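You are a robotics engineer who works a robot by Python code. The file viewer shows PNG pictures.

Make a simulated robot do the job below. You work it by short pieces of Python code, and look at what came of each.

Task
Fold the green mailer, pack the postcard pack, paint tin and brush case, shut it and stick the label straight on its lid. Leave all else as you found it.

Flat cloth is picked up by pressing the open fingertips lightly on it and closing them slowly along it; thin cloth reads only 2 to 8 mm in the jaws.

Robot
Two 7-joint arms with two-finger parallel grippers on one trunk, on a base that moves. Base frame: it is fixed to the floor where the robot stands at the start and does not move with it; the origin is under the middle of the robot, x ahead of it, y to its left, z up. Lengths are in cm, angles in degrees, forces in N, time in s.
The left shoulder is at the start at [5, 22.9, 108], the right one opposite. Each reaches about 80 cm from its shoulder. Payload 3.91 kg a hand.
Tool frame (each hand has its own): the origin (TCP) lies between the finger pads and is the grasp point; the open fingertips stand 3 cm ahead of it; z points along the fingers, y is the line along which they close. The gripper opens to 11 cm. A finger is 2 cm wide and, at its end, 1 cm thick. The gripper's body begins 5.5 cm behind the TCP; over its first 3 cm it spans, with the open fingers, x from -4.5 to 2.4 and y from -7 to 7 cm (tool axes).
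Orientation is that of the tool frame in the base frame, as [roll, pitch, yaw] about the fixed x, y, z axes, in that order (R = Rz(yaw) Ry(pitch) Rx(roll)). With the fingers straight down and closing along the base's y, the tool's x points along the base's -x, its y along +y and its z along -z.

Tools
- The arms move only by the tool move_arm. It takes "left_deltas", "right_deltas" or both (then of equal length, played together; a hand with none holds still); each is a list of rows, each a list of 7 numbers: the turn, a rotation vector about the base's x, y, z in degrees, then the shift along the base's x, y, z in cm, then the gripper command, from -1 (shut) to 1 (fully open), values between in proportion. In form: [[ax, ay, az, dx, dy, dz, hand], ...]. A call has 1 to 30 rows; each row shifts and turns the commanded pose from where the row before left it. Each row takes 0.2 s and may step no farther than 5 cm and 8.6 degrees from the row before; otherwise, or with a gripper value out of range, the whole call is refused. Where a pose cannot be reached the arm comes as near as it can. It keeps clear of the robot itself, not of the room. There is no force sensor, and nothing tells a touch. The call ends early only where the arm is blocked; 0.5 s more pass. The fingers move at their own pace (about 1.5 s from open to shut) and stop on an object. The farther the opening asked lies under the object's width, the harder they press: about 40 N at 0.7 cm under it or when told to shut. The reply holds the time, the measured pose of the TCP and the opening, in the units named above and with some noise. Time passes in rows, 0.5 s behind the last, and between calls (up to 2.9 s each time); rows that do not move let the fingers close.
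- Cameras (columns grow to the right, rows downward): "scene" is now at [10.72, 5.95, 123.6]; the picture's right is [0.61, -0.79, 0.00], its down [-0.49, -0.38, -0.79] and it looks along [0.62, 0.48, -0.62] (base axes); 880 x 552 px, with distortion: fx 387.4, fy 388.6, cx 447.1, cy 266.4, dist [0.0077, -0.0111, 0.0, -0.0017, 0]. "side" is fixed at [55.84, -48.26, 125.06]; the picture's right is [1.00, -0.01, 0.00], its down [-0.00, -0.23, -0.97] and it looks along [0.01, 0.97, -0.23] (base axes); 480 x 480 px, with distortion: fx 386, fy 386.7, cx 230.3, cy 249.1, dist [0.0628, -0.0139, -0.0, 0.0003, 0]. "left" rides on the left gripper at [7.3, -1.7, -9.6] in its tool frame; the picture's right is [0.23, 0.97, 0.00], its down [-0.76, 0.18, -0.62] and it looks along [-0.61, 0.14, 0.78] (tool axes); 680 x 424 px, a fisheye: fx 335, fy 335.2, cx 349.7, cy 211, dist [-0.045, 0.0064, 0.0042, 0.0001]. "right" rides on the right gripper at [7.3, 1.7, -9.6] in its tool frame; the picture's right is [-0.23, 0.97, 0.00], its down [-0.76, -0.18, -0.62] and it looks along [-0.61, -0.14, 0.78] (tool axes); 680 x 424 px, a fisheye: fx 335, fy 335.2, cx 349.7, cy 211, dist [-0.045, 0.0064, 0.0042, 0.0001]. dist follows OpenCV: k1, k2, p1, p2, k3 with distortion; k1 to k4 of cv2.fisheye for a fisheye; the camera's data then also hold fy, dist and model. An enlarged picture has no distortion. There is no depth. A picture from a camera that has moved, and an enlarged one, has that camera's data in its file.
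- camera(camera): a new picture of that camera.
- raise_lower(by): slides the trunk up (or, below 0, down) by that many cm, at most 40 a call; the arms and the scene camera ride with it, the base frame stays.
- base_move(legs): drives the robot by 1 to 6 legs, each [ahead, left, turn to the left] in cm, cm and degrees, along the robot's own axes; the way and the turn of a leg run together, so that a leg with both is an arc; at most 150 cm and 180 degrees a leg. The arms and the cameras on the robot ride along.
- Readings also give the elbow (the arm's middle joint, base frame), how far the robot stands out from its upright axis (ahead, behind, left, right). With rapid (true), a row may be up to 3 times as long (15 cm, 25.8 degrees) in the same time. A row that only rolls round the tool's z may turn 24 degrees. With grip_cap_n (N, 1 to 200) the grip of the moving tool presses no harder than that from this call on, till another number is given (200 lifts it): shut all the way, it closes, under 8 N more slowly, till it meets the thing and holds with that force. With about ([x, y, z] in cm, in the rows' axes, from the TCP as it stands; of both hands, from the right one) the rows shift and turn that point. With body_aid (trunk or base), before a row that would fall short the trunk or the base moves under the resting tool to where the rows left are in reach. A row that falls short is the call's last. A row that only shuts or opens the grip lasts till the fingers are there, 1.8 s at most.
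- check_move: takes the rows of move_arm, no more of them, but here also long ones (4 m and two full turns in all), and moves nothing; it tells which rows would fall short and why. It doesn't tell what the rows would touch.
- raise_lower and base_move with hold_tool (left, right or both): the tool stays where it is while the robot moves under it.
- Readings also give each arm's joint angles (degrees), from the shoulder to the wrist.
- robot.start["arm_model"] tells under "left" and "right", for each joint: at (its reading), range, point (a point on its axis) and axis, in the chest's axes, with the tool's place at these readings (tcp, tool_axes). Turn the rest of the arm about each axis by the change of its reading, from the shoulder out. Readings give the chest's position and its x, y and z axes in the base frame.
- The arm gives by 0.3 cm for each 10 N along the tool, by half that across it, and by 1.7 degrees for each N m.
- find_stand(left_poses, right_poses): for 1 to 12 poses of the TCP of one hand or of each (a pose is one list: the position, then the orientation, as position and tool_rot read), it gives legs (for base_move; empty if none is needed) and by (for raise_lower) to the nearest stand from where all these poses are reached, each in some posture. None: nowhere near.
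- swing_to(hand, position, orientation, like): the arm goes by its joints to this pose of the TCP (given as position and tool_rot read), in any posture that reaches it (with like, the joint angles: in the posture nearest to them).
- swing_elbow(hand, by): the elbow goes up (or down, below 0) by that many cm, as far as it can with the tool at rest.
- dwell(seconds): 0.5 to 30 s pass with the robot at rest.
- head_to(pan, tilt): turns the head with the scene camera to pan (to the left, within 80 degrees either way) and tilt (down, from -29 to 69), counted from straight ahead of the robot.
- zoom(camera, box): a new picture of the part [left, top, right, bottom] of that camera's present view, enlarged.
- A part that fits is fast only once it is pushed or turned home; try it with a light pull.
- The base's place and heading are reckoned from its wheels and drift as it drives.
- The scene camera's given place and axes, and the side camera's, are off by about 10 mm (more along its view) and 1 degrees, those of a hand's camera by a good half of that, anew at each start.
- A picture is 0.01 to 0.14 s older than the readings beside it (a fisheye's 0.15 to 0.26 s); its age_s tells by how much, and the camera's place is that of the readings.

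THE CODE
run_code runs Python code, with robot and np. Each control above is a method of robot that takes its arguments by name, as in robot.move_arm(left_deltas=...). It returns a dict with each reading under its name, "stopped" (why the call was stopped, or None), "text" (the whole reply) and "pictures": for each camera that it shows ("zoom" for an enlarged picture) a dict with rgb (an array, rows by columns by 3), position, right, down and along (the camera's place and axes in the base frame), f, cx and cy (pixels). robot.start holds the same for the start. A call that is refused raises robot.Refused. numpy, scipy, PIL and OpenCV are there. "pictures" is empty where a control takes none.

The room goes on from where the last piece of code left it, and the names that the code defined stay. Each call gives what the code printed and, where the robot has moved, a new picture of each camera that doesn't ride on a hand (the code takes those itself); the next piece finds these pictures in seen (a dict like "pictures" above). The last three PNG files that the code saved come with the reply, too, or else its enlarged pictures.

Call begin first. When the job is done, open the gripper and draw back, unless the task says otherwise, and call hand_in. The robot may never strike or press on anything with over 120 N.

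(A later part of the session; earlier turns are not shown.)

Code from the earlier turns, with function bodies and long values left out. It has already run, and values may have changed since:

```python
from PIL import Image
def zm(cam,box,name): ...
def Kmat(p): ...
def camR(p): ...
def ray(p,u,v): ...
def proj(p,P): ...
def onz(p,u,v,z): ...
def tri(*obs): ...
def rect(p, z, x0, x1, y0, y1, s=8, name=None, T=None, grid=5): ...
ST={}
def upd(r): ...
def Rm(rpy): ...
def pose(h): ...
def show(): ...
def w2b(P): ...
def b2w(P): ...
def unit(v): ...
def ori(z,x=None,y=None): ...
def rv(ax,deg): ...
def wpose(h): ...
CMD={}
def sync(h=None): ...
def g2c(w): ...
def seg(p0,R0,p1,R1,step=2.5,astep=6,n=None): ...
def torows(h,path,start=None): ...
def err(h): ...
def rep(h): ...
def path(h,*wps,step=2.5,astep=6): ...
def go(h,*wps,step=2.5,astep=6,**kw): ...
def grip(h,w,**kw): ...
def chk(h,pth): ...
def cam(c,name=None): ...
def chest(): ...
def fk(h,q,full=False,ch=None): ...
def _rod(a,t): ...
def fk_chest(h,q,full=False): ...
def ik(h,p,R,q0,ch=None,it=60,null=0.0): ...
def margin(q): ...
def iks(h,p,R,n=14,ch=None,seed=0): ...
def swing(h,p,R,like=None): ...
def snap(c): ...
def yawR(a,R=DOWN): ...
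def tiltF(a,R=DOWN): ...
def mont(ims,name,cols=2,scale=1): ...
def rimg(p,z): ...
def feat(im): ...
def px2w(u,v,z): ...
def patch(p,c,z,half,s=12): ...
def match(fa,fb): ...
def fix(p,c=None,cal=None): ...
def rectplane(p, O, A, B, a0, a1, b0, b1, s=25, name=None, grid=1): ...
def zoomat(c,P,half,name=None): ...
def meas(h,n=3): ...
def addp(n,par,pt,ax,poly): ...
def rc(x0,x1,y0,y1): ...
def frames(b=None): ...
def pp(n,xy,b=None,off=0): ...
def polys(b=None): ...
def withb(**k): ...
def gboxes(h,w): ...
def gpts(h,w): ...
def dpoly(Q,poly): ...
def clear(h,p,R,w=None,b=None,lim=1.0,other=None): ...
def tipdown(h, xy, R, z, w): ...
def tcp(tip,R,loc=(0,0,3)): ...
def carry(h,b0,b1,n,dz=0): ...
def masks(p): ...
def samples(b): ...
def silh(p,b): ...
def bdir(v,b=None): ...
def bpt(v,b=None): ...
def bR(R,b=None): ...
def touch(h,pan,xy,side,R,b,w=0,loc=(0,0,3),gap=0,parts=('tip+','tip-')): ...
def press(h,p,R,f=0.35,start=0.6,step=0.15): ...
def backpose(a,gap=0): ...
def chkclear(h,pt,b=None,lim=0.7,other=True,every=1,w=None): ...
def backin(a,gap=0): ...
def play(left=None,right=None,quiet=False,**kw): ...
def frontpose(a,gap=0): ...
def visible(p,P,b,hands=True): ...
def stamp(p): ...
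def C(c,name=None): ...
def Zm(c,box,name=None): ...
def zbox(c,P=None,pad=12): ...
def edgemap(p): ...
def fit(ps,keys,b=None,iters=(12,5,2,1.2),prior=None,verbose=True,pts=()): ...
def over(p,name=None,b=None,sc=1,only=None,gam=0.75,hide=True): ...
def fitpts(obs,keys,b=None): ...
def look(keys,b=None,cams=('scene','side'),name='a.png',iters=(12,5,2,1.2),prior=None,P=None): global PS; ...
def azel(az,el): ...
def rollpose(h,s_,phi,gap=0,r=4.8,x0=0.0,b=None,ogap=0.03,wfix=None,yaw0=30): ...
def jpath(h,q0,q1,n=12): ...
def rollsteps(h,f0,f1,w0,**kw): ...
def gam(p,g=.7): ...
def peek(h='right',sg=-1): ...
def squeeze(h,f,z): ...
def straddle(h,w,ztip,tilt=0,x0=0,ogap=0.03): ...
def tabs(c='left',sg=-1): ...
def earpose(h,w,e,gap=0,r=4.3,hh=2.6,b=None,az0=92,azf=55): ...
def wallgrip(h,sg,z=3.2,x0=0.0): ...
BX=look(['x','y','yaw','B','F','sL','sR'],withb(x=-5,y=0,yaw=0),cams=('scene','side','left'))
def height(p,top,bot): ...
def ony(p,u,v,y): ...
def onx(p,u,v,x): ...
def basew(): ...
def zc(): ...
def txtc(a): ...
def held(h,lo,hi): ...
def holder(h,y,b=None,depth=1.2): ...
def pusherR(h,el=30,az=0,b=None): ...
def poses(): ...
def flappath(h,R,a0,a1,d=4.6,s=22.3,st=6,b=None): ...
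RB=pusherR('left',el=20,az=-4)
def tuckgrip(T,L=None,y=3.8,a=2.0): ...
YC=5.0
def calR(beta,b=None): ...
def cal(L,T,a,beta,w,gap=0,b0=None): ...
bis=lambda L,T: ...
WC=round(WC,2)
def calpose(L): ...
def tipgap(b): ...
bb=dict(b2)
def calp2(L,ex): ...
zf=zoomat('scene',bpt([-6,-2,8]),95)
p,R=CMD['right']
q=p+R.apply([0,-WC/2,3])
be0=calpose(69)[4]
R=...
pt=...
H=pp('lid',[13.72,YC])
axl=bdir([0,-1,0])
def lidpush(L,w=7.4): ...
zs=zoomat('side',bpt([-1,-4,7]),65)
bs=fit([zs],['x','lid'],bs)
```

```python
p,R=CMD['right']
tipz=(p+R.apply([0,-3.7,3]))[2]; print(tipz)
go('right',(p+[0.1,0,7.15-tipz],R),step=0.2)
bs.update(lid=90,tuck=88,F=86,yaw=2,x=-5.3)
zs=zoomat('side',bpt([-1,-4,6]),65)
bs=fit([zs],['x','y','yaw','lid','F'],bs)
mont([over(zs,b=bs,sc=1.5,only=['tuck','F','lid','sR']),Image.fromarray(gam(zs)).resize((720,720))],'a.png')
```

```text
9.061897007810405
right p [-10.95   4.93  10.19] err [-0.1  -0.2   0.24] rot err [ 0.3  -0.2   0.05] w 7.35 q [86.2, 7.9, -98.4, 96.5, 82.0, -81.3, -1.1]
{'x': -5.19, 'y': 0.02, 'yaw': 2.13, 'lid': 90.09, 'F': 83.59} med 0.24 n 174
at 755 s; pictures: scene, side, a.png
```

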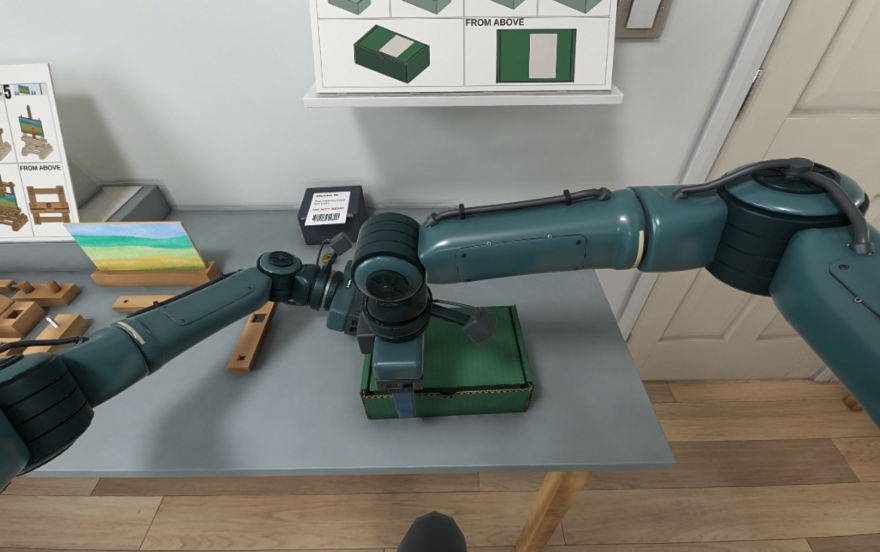

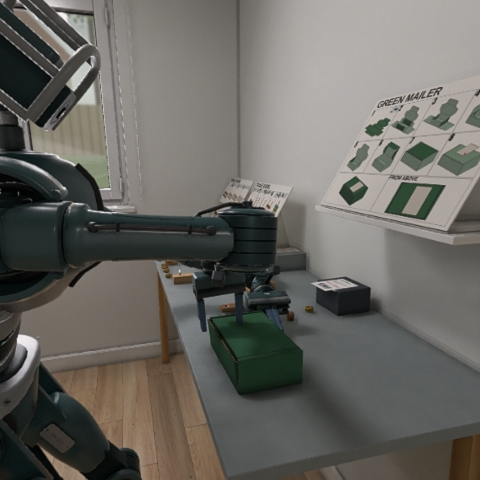

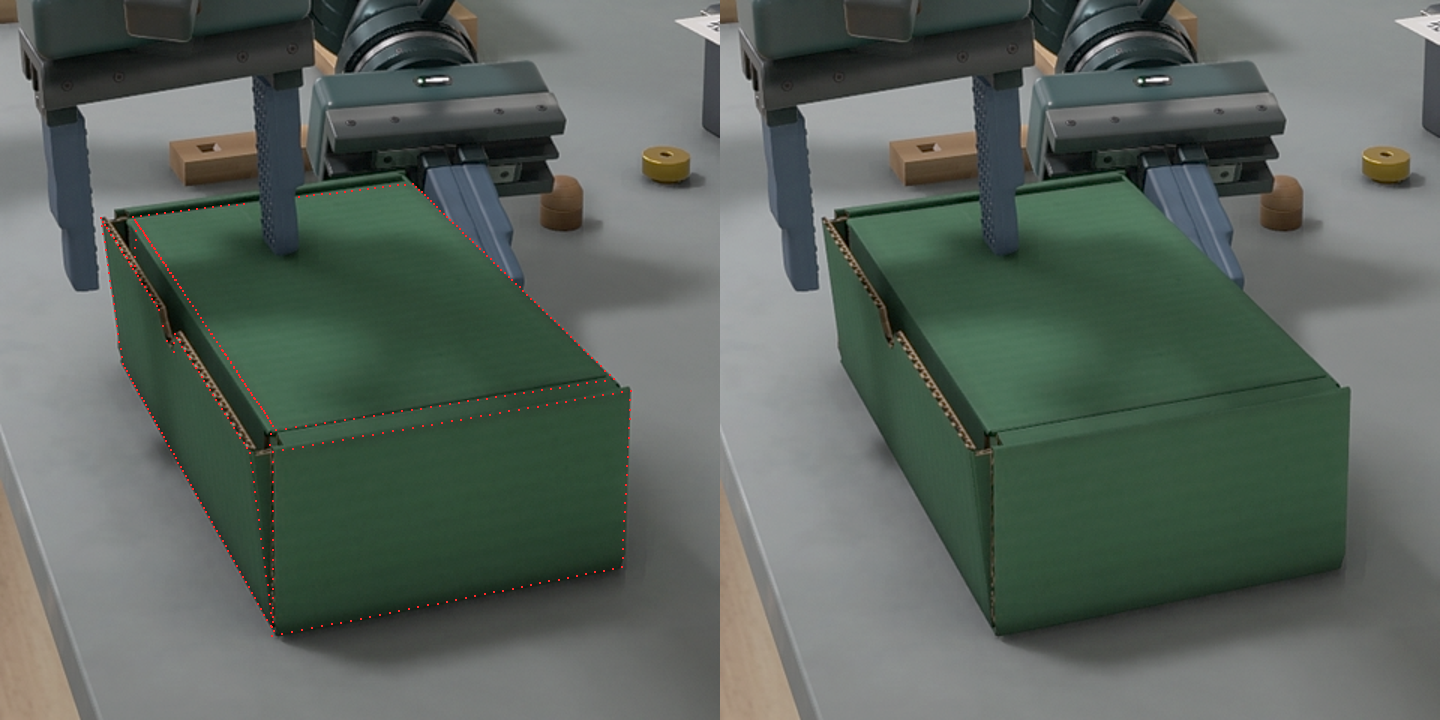

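```python
p,R=CMD['right']; q=p+R.apply([0,-3.7,3])+[0,0,-0.12]
print(q)
pt=[(q-calR(be).apply([0,-3.7,3]),calR(be)) for be in np.linspace(-3,-21,7)[1:]]
play(right=pt); R=calR(-21)
pt=[]
for w in (6.9,6.4,5.9,5.5): pt+=[(q-R.apply([0,-w/2,3]),R,w)]*3
play(right=pt,grip_cap_n=8)
def sidefit(name='a.png',keys=('x','y','yaw','lid','F','B')):
    global bs
    zs=zoomat('side',bpt([-1,-4,6]),65)
    bs=fit([zs],list(keys),bs,iters=(8,4,2,1.2))
    mont([over(zs,b=bs,sc=1.5,only=['tuck','F','lid','sR']),Image.fromarray(gam(zs)).resize((720,720))],name)
bs['F']=88
sidefit()
```

```text
[-7.    5.19  7.03]
right p [-11.55   5.08   8.65] err [-0.02 -0.04  0.15] rot err [ 0.5   0.11 -0.05] w 7.35 q [89.0, 5.9, -106.9, 107.3, 62.8, -78.8, 16.7]
right p [-10.75   5.09   9.05] err [-0.11 -0.05  0.2 ] rot err [0.1  0.1  0.05] w 5.57 q [89.4, 5.9, -106.3, 105.5, 64.0, -78.8, 14.4]
{'x': -5.17, 'y': 0.01, 'yaw': 2.01, 'lid': 93.55, 'F': 88.86, 'B': 88.7} med 0.28 n 145
at 759 s; pictures: scene, side, a.png
```

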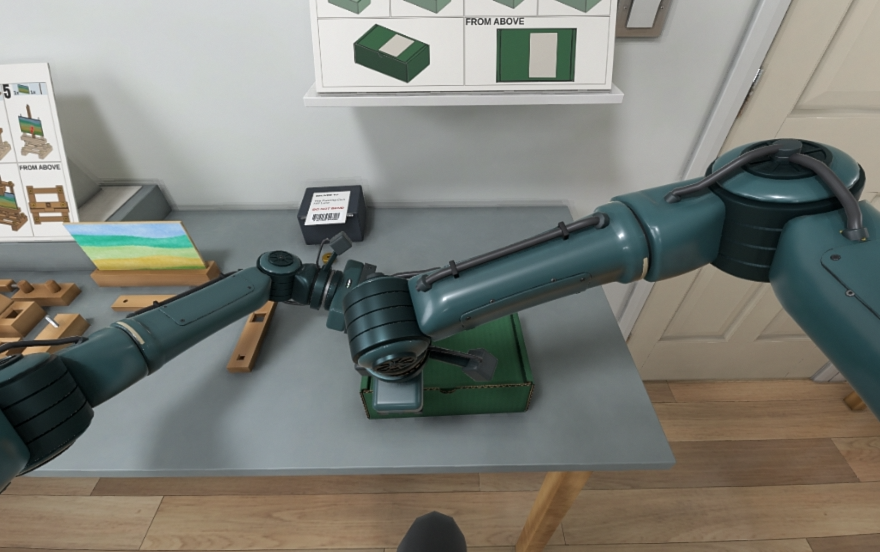

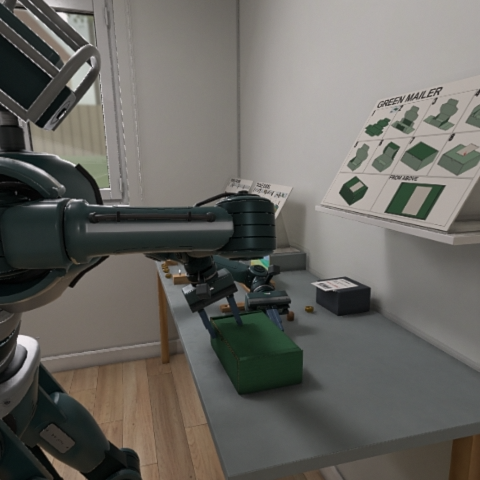

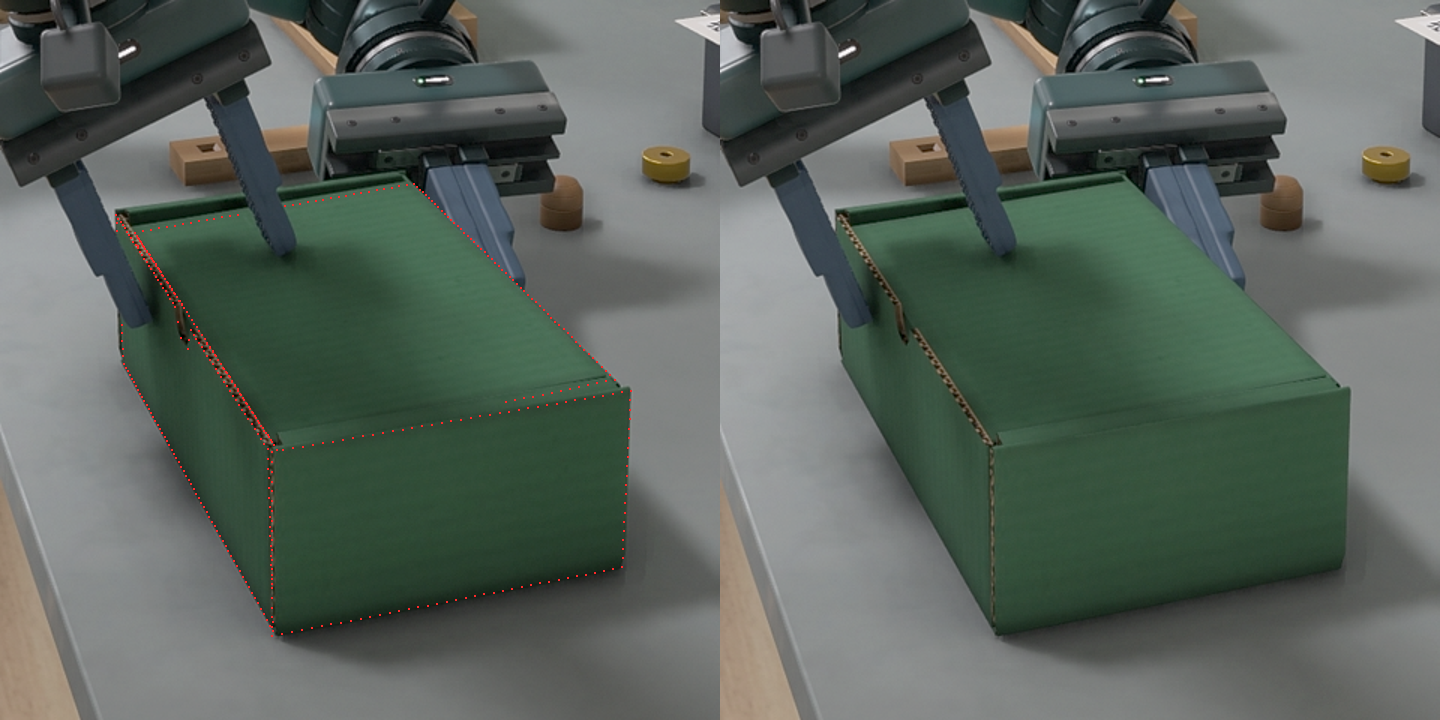

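```python
play(right=[(q-R.apply([0,-5.15/2,3]),R,5.15)]*4)
sidefit('b.png')
play(right=[(q-R.apply([0,-w/2,3]),R,w) for w in (5.6,5.6,6.2,6.2,6.8,6.8)])
p,R=CMD['right']
go('right',(p+[0,0,1.2],R),step=0.15)
go('right',(p+[-1,0,4],R),step=1)
upd(robot.dwell(seconds=2))
bs['lid']=90
sidefit('a.png')
```

```text
right p [-10.39   5.07   9.16] err [ 0.09 -0.06  0.25] rot err [0.1  0.2  0.05] w 5.37 q [89.4, 6.0, -106.3, 105.1, 64.1, -78.6, 13.9]
{'x': -4.93, 'y': 0.04, 'yaw': 1.24, 'lid': 96.63, 'F': 89.1, 'B': 88.74} med 0.28 n 149
right p [-11.27   5.13   8.81] err [-0.02  0.01  0.2 ] rot err [0.1  0.1  0.05] w 6.84 q [89.0, 5.9, -106.6, 106.5, 63.3, -79.1, 15.5]
right p [-11.2    5.07  10.11] err [ 0.05 -0.05  0.3 ] rot err [0.2  0.1  0.05] w 6.84 q [90.2, 6.3, -105.2, 107.1, 64.8, -80.0, 15.0]
right p [-12.27   5.06  12.89] err [-0.02 -0.07  0.28] rot err [0.1  0.2  0.05] w 6.84 q [93.5, 6.8, -101.4, 110.3, 69.1, -83.6, 15.5]
{'x': -4.92, 'y': 0.03, 'yaw': 1.2, 'lid': 91.55, 'F': 91.04, 'B': 88.81} med 0.35 n 144
at 767 s; pictures: scene, side, b.png, a.png
```

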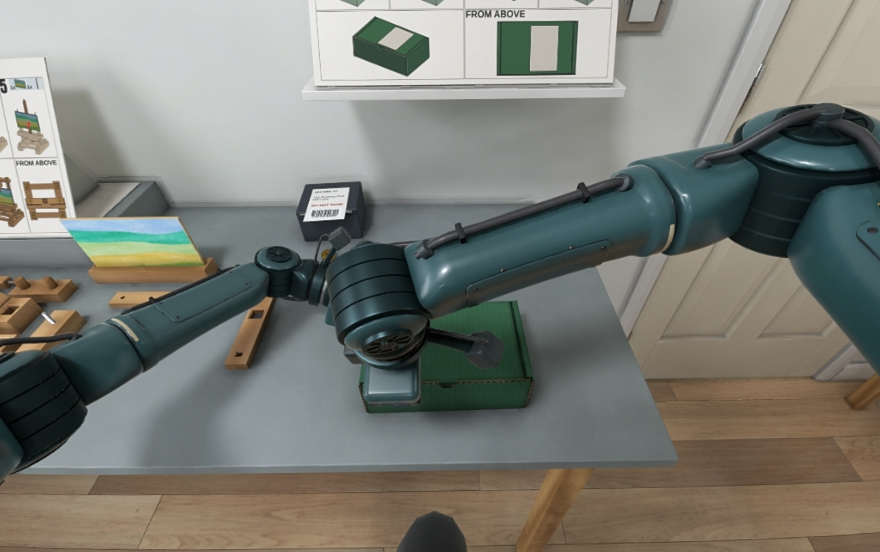

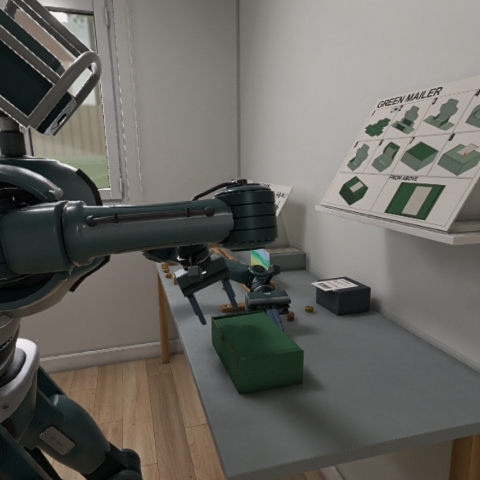

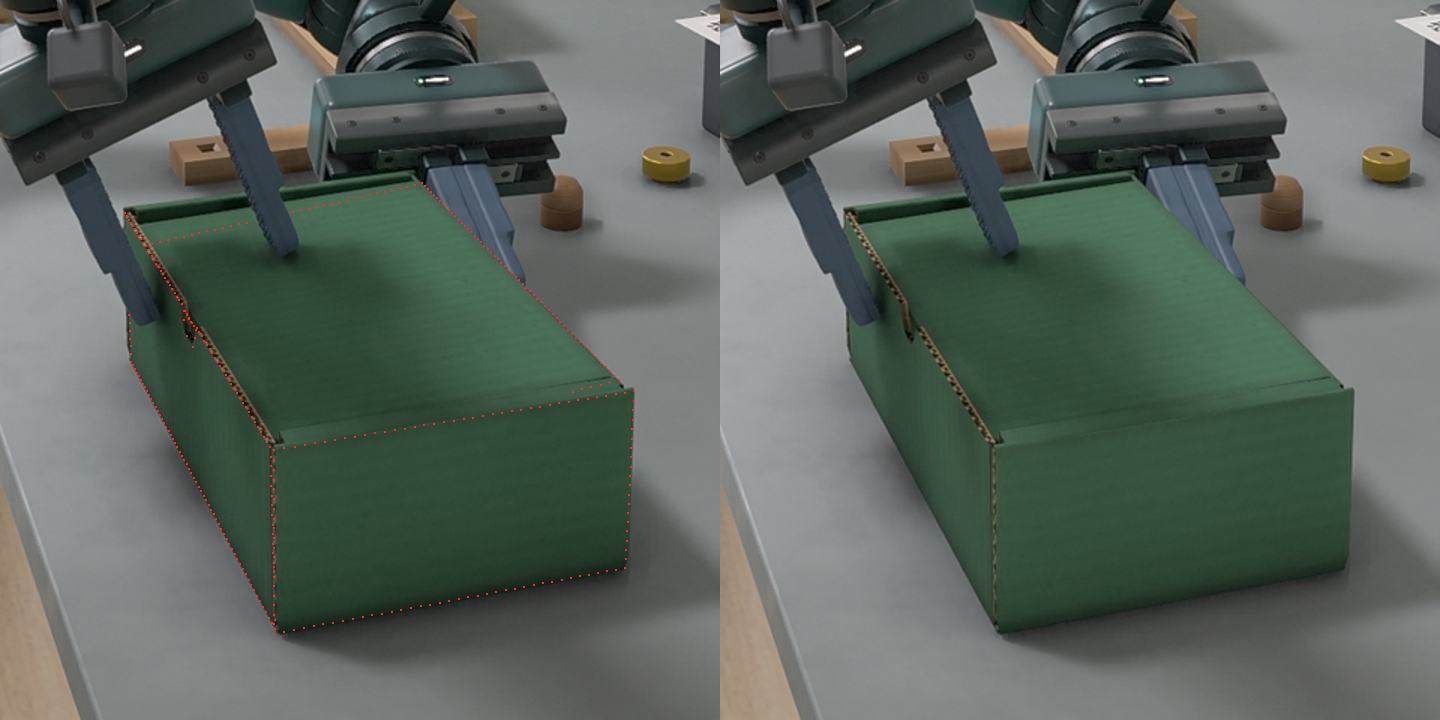

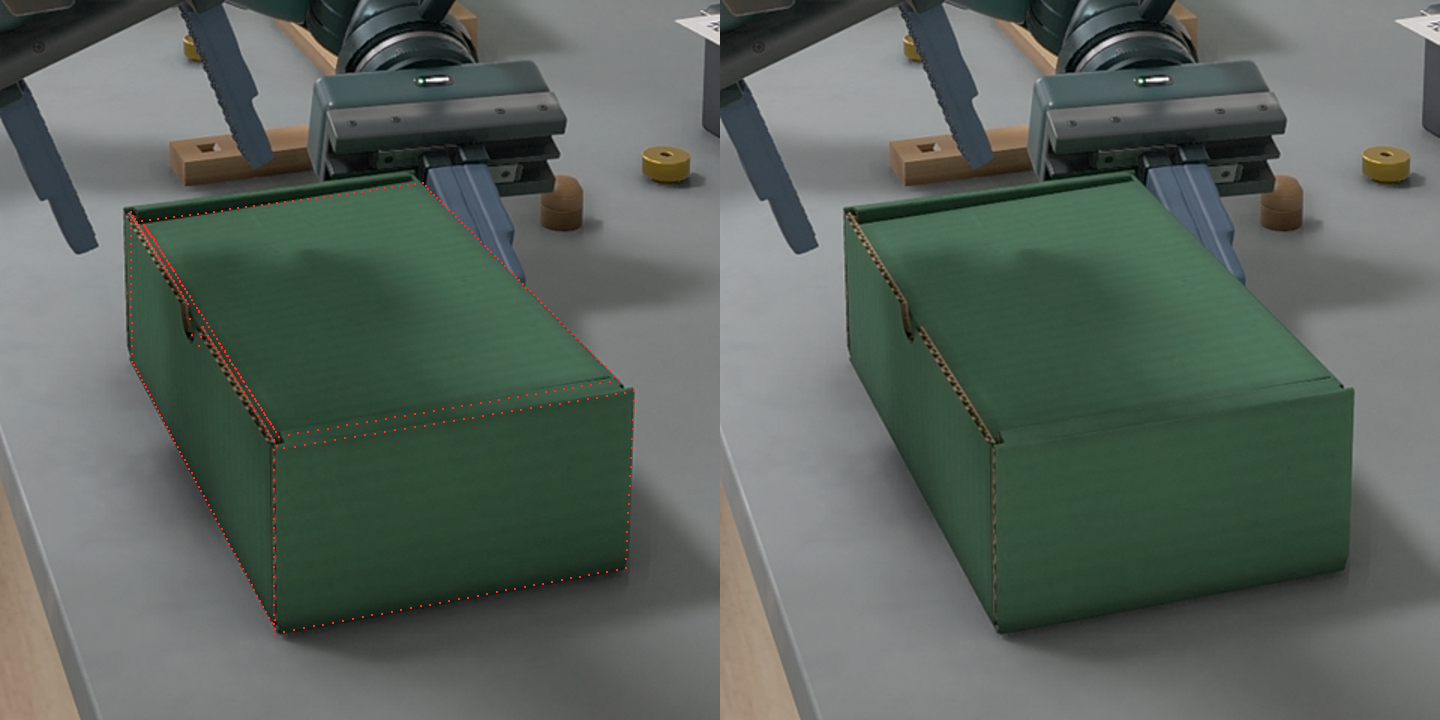

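```python
BX.update(lid=91.5,tuck=88,F=90.5,x=-4.97,y=0.25,yaw=1.3)
pl_,Rl_=CMD['left']
ptl=path('left',(pl_+[1.2,0.3,0.3],RB),(pl_+[1.2,6,4.5],RB),(pl_+[0,14,12],RB),step=2)
ptr=path('right',([-13,0,18],yawR(70)),([-16,-22,22],yawR(30)),step=3)
chkclear('left',ptl,lim=0.2); chkclear('right',ptr)
play(left=ptl,right=ptr)
ptl=path('left',([-4,34,22],yawR(-5),4),step=2.5,astep=8); chkclear('left',ptl); play(left=ptl)
b=look(['x','y','yaw','lid','F'],cams=('scene',))
ZD1=zoomat('scene',[22,24,3],75,'b.png')
ZD3=zoomat('side',[22,24,4],50,'c.png')
```

```text
clear: {} | every row is in reach
clear: {} | every row is in reach
left p [ 3.32 21.36 17.1 ] err [-0.14 -0.22  0.18] rot err [-0.19  0.28  0.05] w 0.0 q [64.9, 48.0, -68.5, 65.8, 144.6, -77.4, 89.9]
right p [-16.01 -22.14  22.3 ] err [-0.01 -0.14  0.3 ] rot err [ 0.34 -0.38  0.1 ] w 6.84 q [99.1, 62.6, -87.0, 129.7, 100.1, -95.4, 37.7]
clear: {} | every row is in reach
left p [-3.98 33.72 22.11] err [ 0.02 -0.28  0.11] rot err [-0.27  0.32  0.2 ] w 4.0 q [85.0, 61.4, -74.1, 98.3, 89.6, -101.9, 31.8]
{'x': -5.01, 'y': 0.37, 'yaw': 1.32, 'lid': 94.33, 'F': 89.28} med 0.34 n 221
at 773 s; pictures: scene, side, a.png, b.png, c.png
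```

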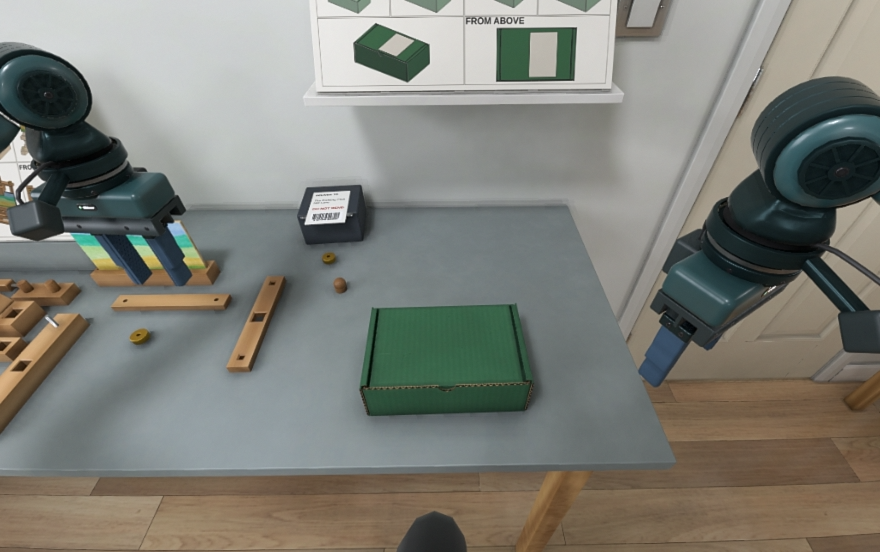

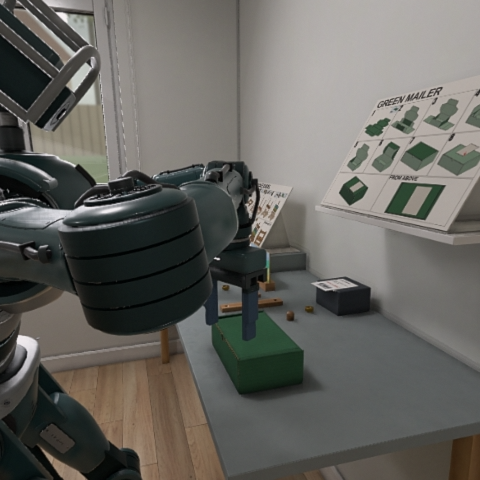

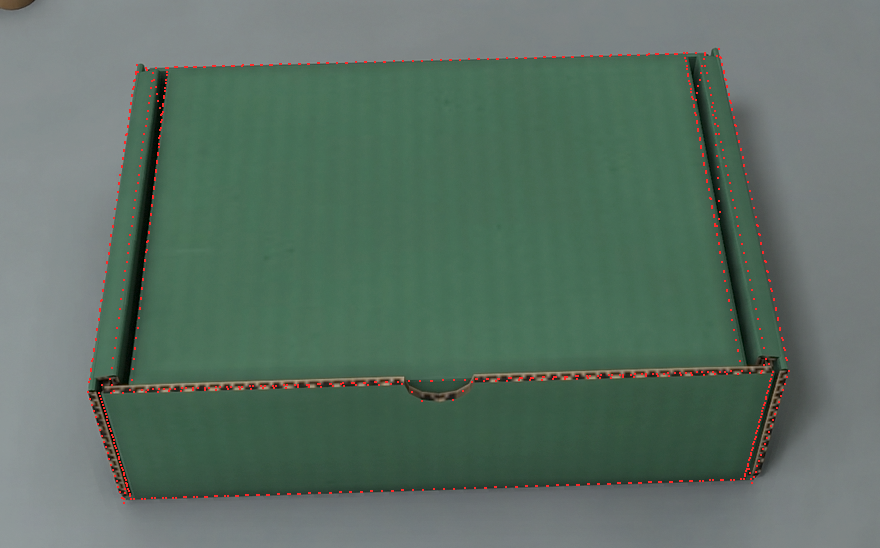

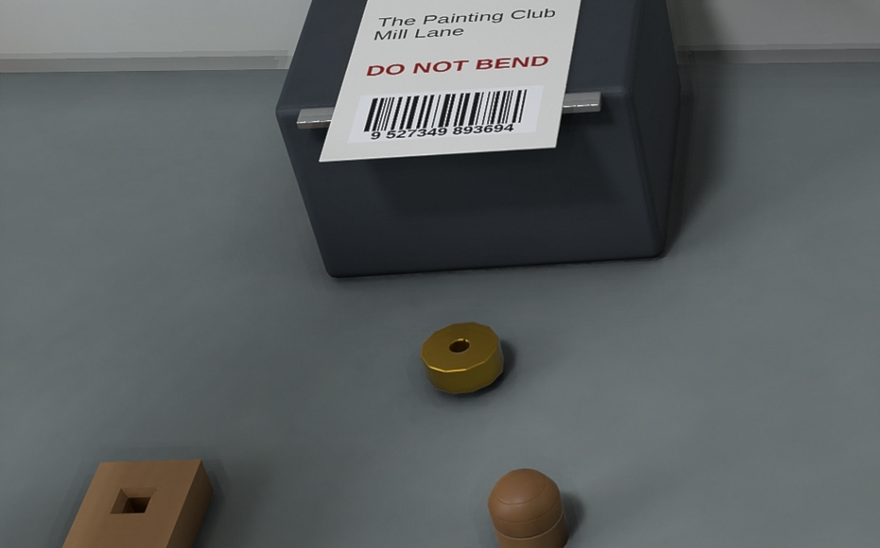

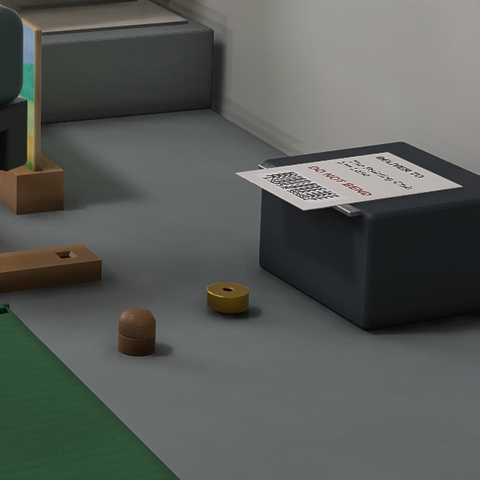

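```python
BX.update(x=-5.0,y=0.33,yaw=1.3,lid=92.7,F=89.7)
print('NL',tri((ZD1,319,161),(ZD3,236,173)),'NR',tri((ZD1,555,147),(ZD3,303,210)))
print([onz(ZD1,*uv,7.15) for uv in [(319,161),(555,147)]],[onz(ZD3,*uv,7.15) for uv in [(236,173),(303,210),(463,186),(387,153)]])
print('knob',tri((ZD1,459,346),(ZD3,228,289)),'peg top',tri((ZD1,523,478),(ZD3,137,309)), onz(ZD3,119,347,0),onz(ZD3,156,347,0))
print('bar',onz(ZD1,203,461,1.35),onz(ZD1,100,463,1.35))
def labR(yaw,pitch,side=1):
    z=azel(yaw,-pitch); return ori(z,x=side*azel(yaw+90,0))
for side in (1,-1):
    R=labR(5,0,side)
    for P,RR_ in (([22.2,24.3,7.15],R),([-12,-1.6,9],labR(1.3,7,side))):
        so=iks('left',np.array(P),RR_,n=10); print(side,P,[(round(s[0]),s[1].round(),s[2].round()) for s in so[:3]])
```

```text
NL (array([22.79, 27.16,  7.37]), [0.06, 0.06]) NR (array([23.36, 19.54,  7.41]), [0.03, 0.03])
[array([23.  , 27.27,  7.15]), array([23.65, 19.64,  7.15])] [array([23.2 , 27.9 ,  7.15]), array([23.79, 20.26,  7.15]), array([35.38, 21.35,  7.15]), array([34.51, 28.74,  7.15])]
knob (array([20.59, 23.41,  1.23]), [0.06, 0.06]) peg top (array([12.79, 19.47,  2.44]), [0.01, 0.01]) [11.85 19.85  0.  ] [13.94 19.21  0.  ]
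bar [14.85 30.31  1.35] [14.81 33.58  1.35]
1 [22.2, 24.3, 7.15] [(35, array([ 36.,  12., -27.,  53., -84., -19.,  20.]), array([-26.,  29.,  12.])), (26, array([  52.,   24.,  -73.,   53.,  124.,   39., -146.]), array([-22.,  34.,  19.])), (16, array([ 34.,  -7.,  13.,  53., -24.,   5., -79.]), array([-26.,  20.,  11.]))]
1 [-12, -1.6, 9] [(28, array([  0.,   5., -62., 110., -73., -68., -21.]), array([-44.,  24.,   5.])), (1, array([  50.,    9., -109.,  110.,  144.,  111., -171.]), array([-22.,  26.,  16.]))]
-1 [22.2, 24.3, 7.15] [(36, array([ 37.,  13., -30.,  53.,  98.,  21.,  20.]), array([-26.,  29.,  13.])), (35, array([  62.,   25.,  -96.,   53.,  -44.,  -46., -137.]), array([-20.,  35.,  22.])), (26, array([  52.,   24.,  -73.,   53.,  -56.,  -38., -146.]), array([-22.,  34.,  18.]))]
-1 [-12, -1.6, 9] [(25, array([ -4.,   2., -58., 110., 104.,  63., -22.]), array([-46.,  23.,   5.])), (16, array([ -9.,  -1., -54., 110., -79., -57., 156.]), array([-49.,  21.,   5.]))]
at 773 s; pictures: none, as the robot has not moved
```

```python
RLb=labR(5,0,-1)
Ppre=np.array([10,24,21.])
q0=np.array(ST['left_joint angles'])
q1,e=ik('left',Ppre,RLb,np.array([37.,13,-30,70,98,21,20])); print(q1,e)
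for t in np.linspace(0,1,7):
    o=fk('left',q0+(q1-q0)*t,True); print(o[0].round(),o[1][:,2].round(2),'elbow',o[2][3].round(),'wrist',o[2][5].round())
```

```text
[ 25.43  33.3  -32.4  107.71 151.73  47.01 -26.11] 0.0005558762051866377
[-4. 34. 22.] [-0.01 -0.   -1.  ] elbow [-29.  50.  35.] wrist [-4. 34. 41.]
[-1. 21. 21.] [ 0.13 -0.47 -0.87] elbow [-27.  48.  32.] wrist [-3. 30. 38.]
[ 1. 12. 24.] [ 0.23 -0.83 -0.52] elbow [-26.  47.  28.] wrist [-4. 28. 34.]
[ 3.  8. 29.] [ 0.39 -0.92 -0.07] elbow [-26.  45.  24.] wrist [-4. 25. 31.]
[ 7. 10. 32.] [ 0.65 -0.72  0.26] elbow [-27.  43.  20.] wrist [-6. 24. 27.]
[10. 16. 30.] [ 0.9  -0.33  0.29] elbow [-29.  41.  16.] wrist [-7. 23. 24.]
[10. 24. 21.] [1.   0.09 0.  ] elbow [-32.  39.  13.] wrist [-9. 22. 21.]
at 773 s; pictures: none, as the robot has not moved
```

```python
RLb=labR(5,0,1)
LN=np.array([23.33,23.47,7.2]); ul=azel(5,0); vl=azel(95,0)
def labtcp(depth,off=1.2,dz=0): return LN+ul*(depth-3)+vl*off+[0,0,dz]
pt=path('left',([2,27,20],yawR(-85),3.5),([12,24,15],labR(5,40,1)),(labtcp(-2.5,dz=3.5),RLb),step=3,astep=7)
print(len(pt)); chkclear('left',pt)
play(left=pt)
print(b2w(ST['left_elbow']))
pl=C('left'); Image.fromarray(gam(pl)).save('a.png')
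```

```text
26
clear: {} | every row is in reach
left p [17.8  24.   10.74] err [ 0.05 -0.18  0.04] rot err [-0.63  0.35  0.2 ] w 3.5 q [54.3, 35.9, -79.0, 76.8, -40.4, -49.1, 22.4]
[-23.7   39.77  20.15]
at 779 s; pictures: scene, side, a.png
```

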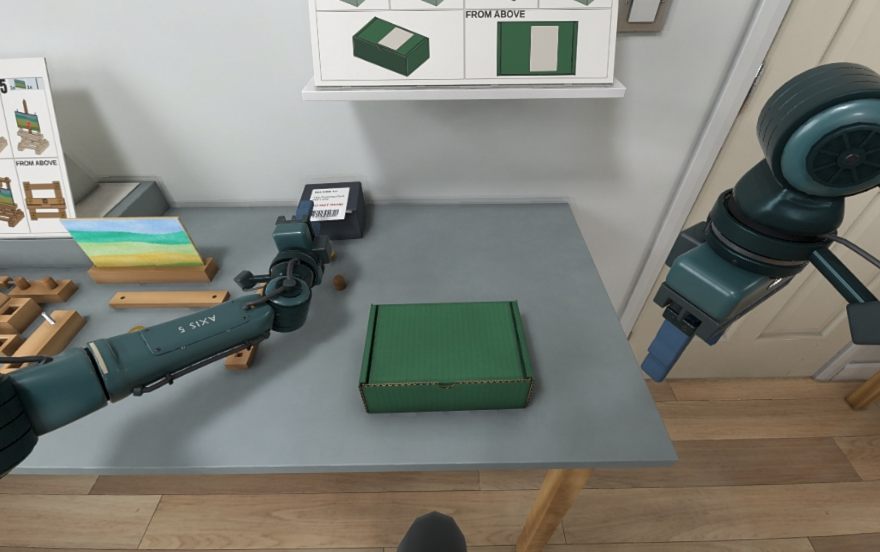

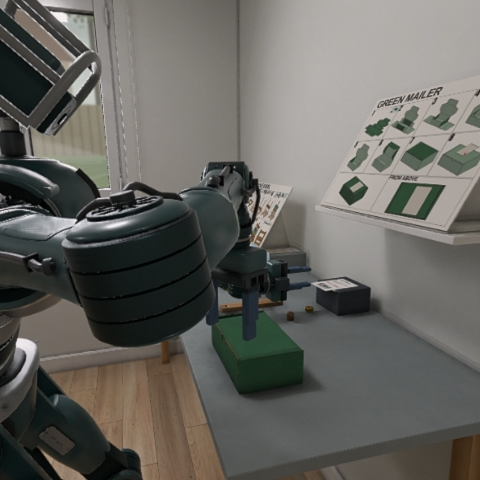

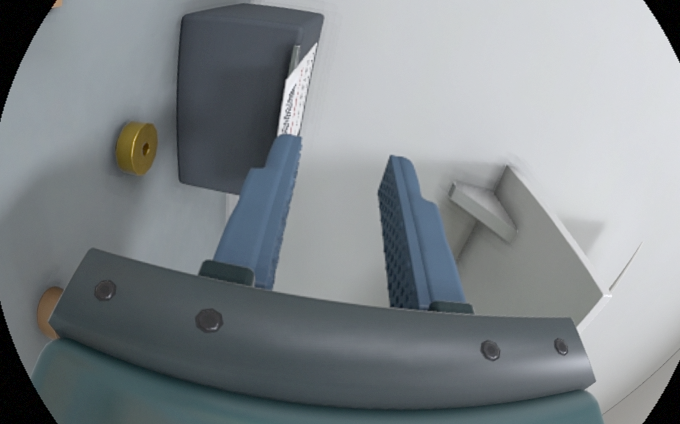

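```python
pA=pl
go('left',(labtcp(-2.0,dz=0.3),RLb),step=0.8)
zl=Zm('left',[250,40,440,250],'a.png'); ZL=zl
ZD3=zoomat('side',[20,24,5],50,'b.png')
print(tri((pA,286,81),(ZD1,319,161)))
```

```text
left p [17.97 23.99  7.53] err [-0.27 -0.24  0.03] rot err [-0.53  0.35  0.2 ] w 3.5 q [52.1, 32.7, -79.1, 69.9, -46.0, -47.5, 28.0]
(array([22.24, 26.91,  7.66]), [0.05, 0.05])
at 780 s; pictures: scene, side, a.png, b.png
```

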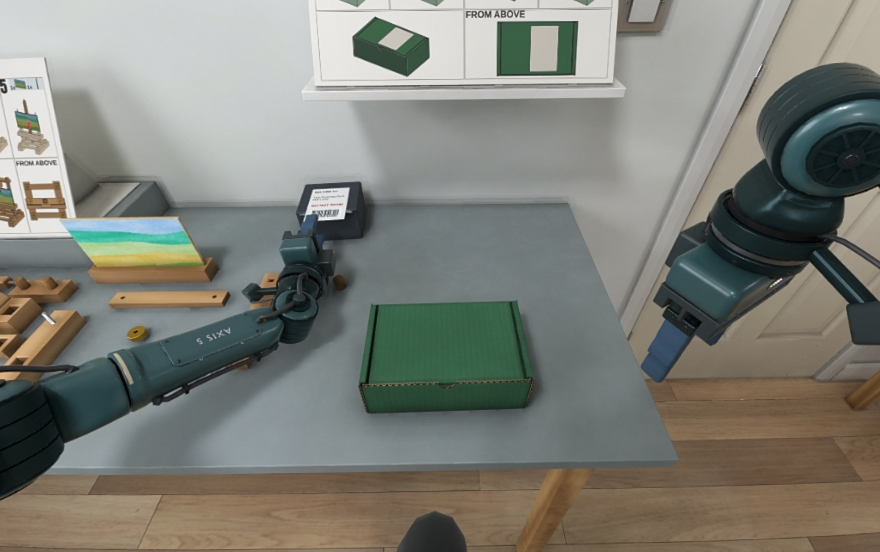

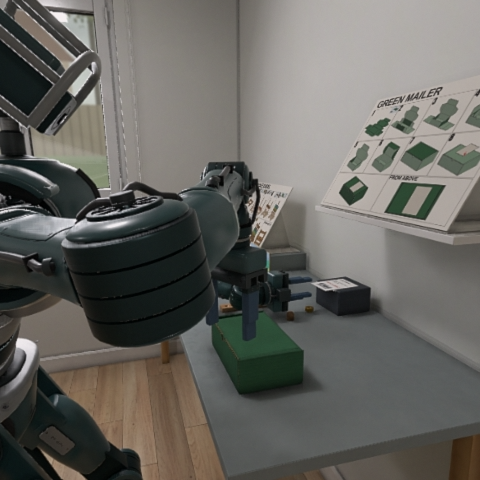

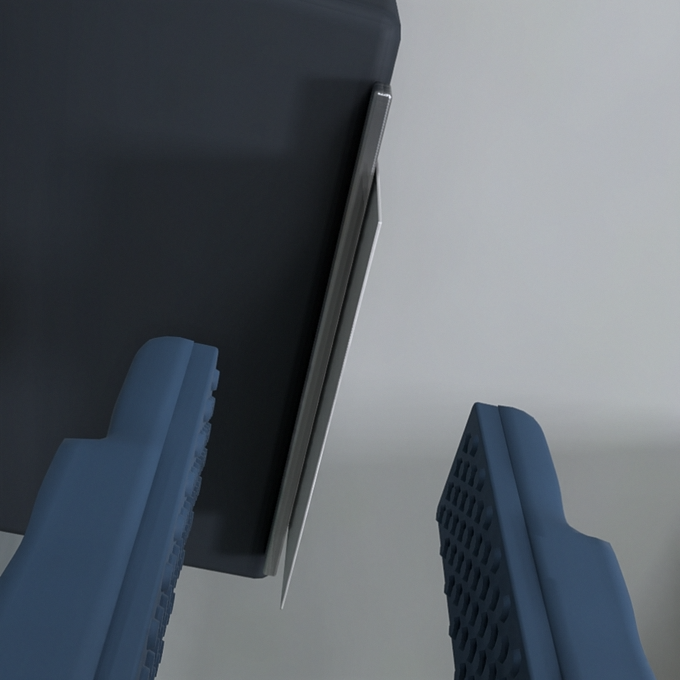

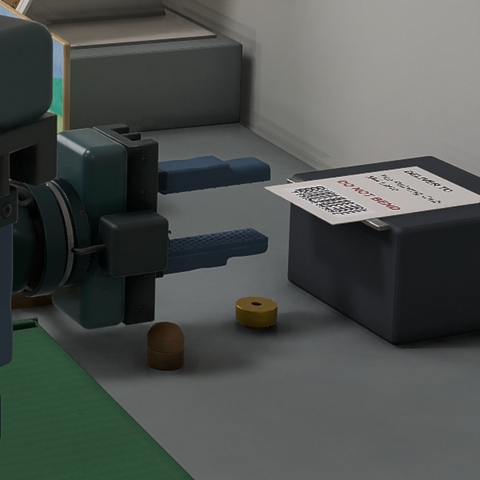

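```python
print('NL',tri((ZL,381,222),(ZD1,319,161)),tri((ZL,381,222),(ZD3,264,187)),tri((ZL,381,222),(pA,286,81)))
print('NR',tri((ZL,282,609),(ZD1,555,147)),tri((ZL,282,609),(ZD3,331,225)))
print(onx(ZL,381,222,22.9),onx(ZL,282,609,23.5))
print('bar end',tri((ZL,390,95),(ZD1,299,122)), 'bar r',tri((ZL,272,575),(ZD1,600,110)))
p,R=wpose('left')
for s_ in (-1,1):
    for xx in (1,-1): print(s_,xx,proj(ZL,p+R.apply([xx,s_*1.75,3])))
print('side tips',[proj(ZD3,p+R.apply([-1,s_*1.75,3])) for s_ in (-1,1)])
```

```text
NL (array([22.43, 27.02,  7.57]), [0.0, 0.0]) (array([22.66, 26.95,  7.56]), [0.04, 0.04]) (array([22.57, 26.89,  7.58]), [0.09, 0.09])
NR (array([23.08, 19.46,  7.58]), [0.01, 0.01]) (array([23.22, 19.34,  7.54]), [0.06, 0.06])
[22.9  26.91  7.62] [23.5  19.16  7.62]
bar end (array([24.81, 28.36,  7.45]), [0.02, 0.02]) bar r (array([25.52, 18.48,  7.38]), [0.07, 0.07])
-1 1 [[224.78 349.15]]
-1 -1 [[205.47 468.88]]
1 1 [[468.69 400.28]]
1 -1 [[430.1 511.7]]
side tips [array([[266.48, 234.48]]), array([[268.53, 179.87]])]
at 780 s; pictures: none, as the robot has not moved
```

```python
LN=np.array([22.85,23.2,7.57]); ul=azel(4.7,0); vl=azel(94.7,0); RLb=rv([1,0,0],0.5)*labR(4.5,0,1)
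T0=labtcp(1.5,off=1.1)
go('left',(T0-ul*0.5+[0,0.15,0],RLb,2.0),step=0.6)
e=wpose('left')[0]-CMD['left'][0]; print(e)
go('left',(T0-e*[1,1,1]+[0,0.0,0],RLb),step=0.3)
print(wpose('left')[0]-T0)
ZL=Zm('left',[260,60,420,240]); 
grip('left',0,grip_cap_n=25); upd(robot.dwell(seconds=0.5)); rep('left')
ZL2=Zm('left',[260,60,420,240]); mont([gam(ZL),gam(ZL2)],'a.png')
ZD3=zoomat('side',[25,24,6],45,'b.png')
```

```text
left p [20.72 24.23  7.68] err [-0.05 -0.05  0.11] rot err [-0.42  0.21  0.3 ] w 2.0 q [54.0, 29.1, -78.8, 61.9, -48.1, -43.1, 30.5]
[-0.05 -0.05  0.11]
left p [21.31 23.93  7.42] err [-0.   -0.29 -0.04] rot err [-0.52  0.2   0.3 ] w 2.0 q [54.4, 27.9, -78.7, 59.6, -48.8, -42.2, 31.4]
[ 0.04 -0.24 -0.15]
left p [21.23 24.17  7.62] err [-0.08 -0.05  0.16] rot err [-0.01  0.14  0.2 ] w 0.03 q [54.4, 27.9, -78.7, 59.6, -49.0, -42.2, 31.1]
left p [21.23 24.17  7.62] err [-0.08 -0.05  0.16] rot err [-0.11  0.13  0.2 ] w 0.03 q [54.4, 27.9, -78.7, 59.6, -49.0, -42.2, 31.1]
at 788 s; pictures: scene, side, a.png, b.png
```

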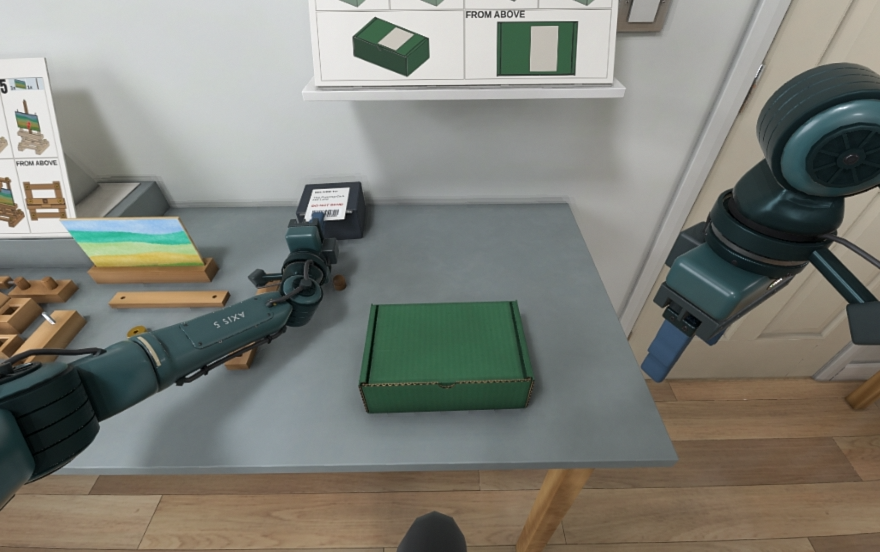

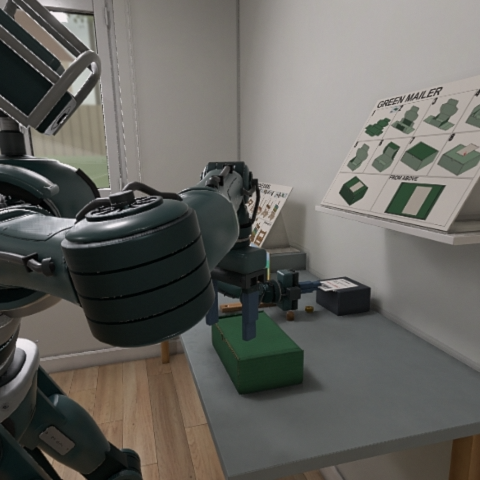

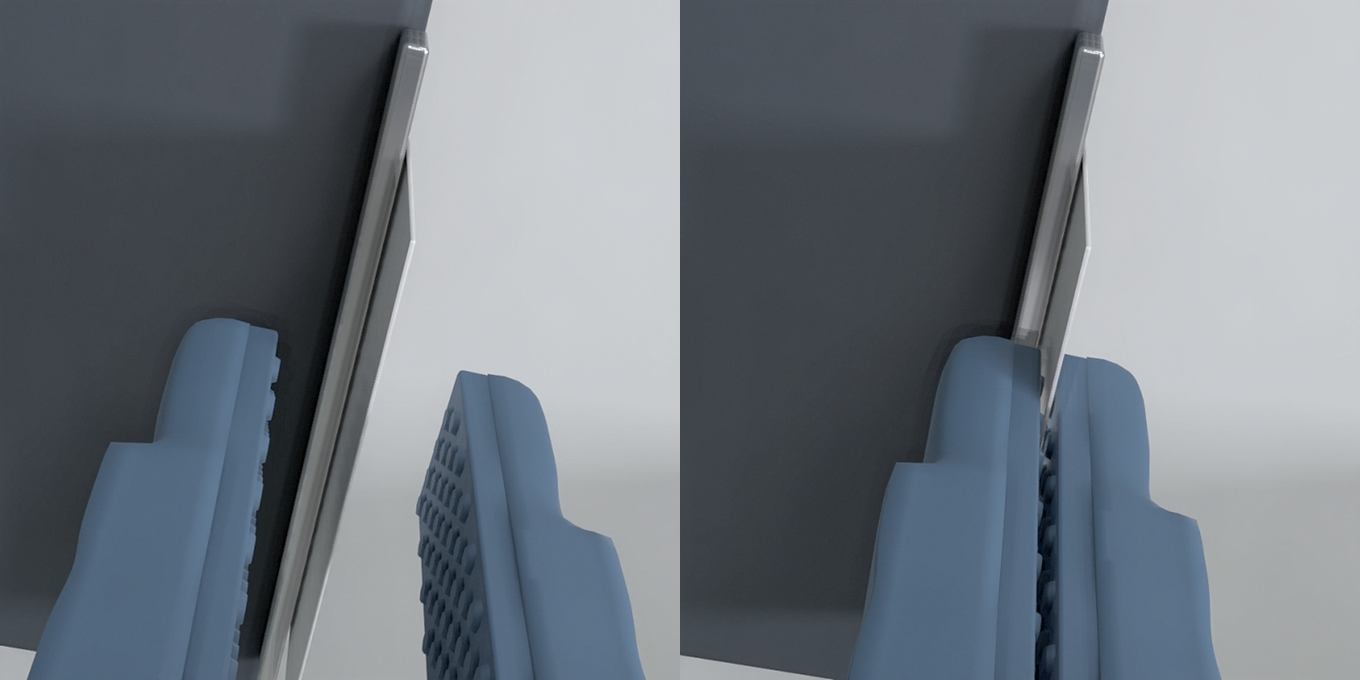

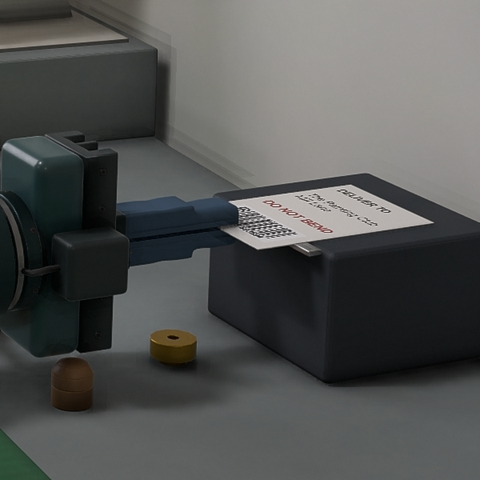

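```python
P0,R0_=CMD['left']; P0=P0+[0,0,0.12]
far=LN+ul*11.5
for k in range(1,9):
    a=0.6*k; Q=rv(vl,a)   # near end rises about the far edge
    p=far+Q.apply(P0-far)-ul*0.1*k+[0,0,0.03*k]
    go('left',(p,Q*R0_),quiet=True); e=err('left'); print(k,e[0].round(2),np.round(e[1],1),ST['left_grip_width'])
    if np.linalg.norm(e[0])>0.6: break
ZD3=zoomat('side',[25,24,6],45,'b.png')
ZL2=Zm('left',[260,20,420,240],'a.png')
```

```text
1 [-0.1  -0.21 -0.03] [0.1 0.  0.2] 0.03
2 [-0.2  -0.19 -0.01] [0.  0.  0.2] 0.03
3 [-0.21 -0.24 -0.14] [-0.5 -0.1  0.2] 0.03
4 [-0.28 -0.19  0.09] [-0.4  0.3  0.2] 0.03
5 [-0.05 -0.13  0.02] [-0.3  0.1  0.2] 0.03
6 [-0.15 -0.24  0.11] [-0.4  0.   0.2] 0.03
7 [-0.07 -0.18  0.04] [-0.2  0.   0.2] 0.03
8 [-0.19 -0.28  0.14] [-0.2  0.3  0.3] 0.03
at 793 s; pictures: scene, side, b.png, a.png
```

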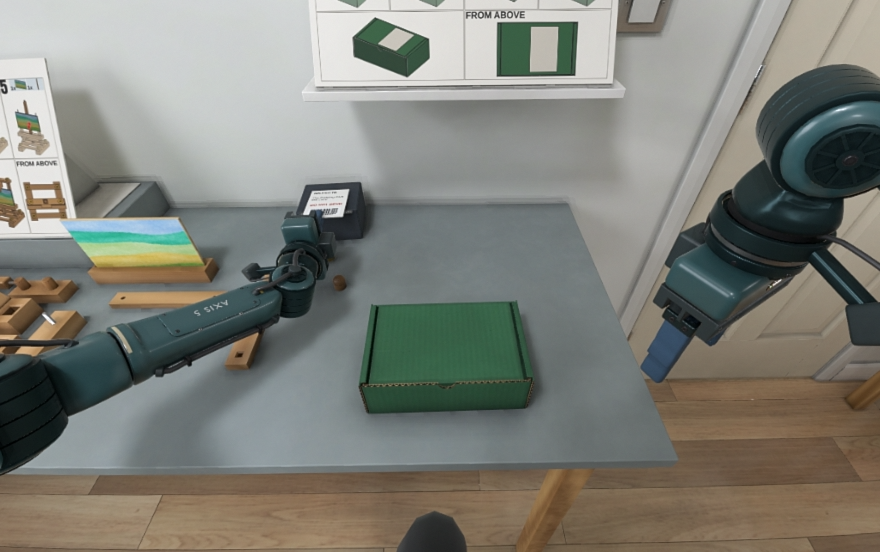

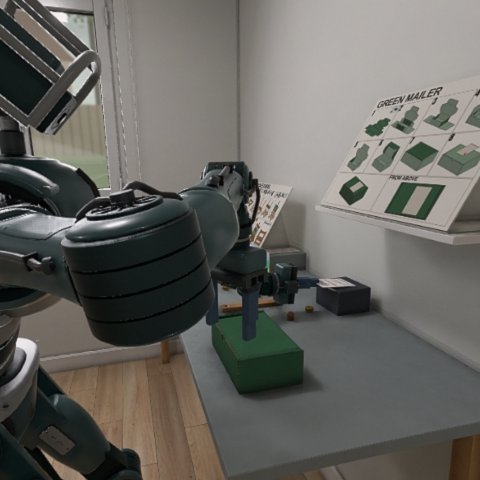

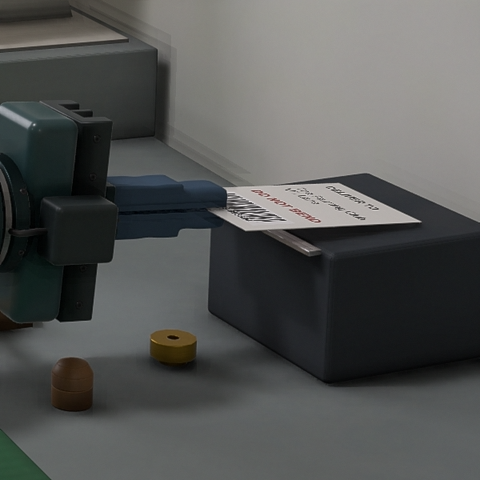

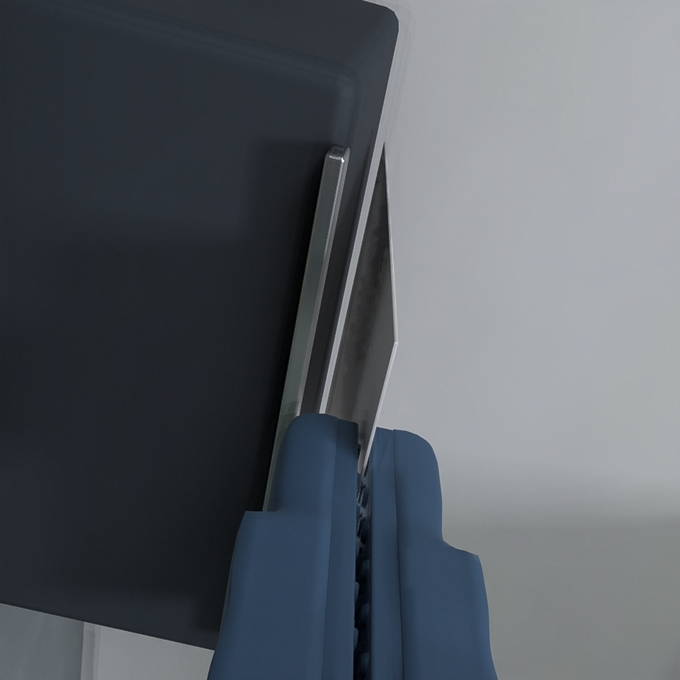

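```python
p,R=CMD['left']
go('left',(p+[-1,0,3],R),step=0.8)
RP=labR(1.3,7,1)
ptl=path('left',([8,22,14],R),([-8,12,14],RP),([-11,-0.5,14],RP),step=2)
ptr=path('right',([-14,-32,24],yawR(30)),step=2)
chkclear('left',ptl); chkclear('right',ptr)
```

```text
left p [19.41 24.14 11.99] err [-0.15 -0.02  0.09] rot err [-0.21  0.32  0.34] w 0.03 q [58.4, 35.6, -79.3, 75.5, -29.9, -45.3, 14.7]
clear: {} | every row is in reach
clear: {} | every row is in reach
at 794 s; pictures: scene, side
```

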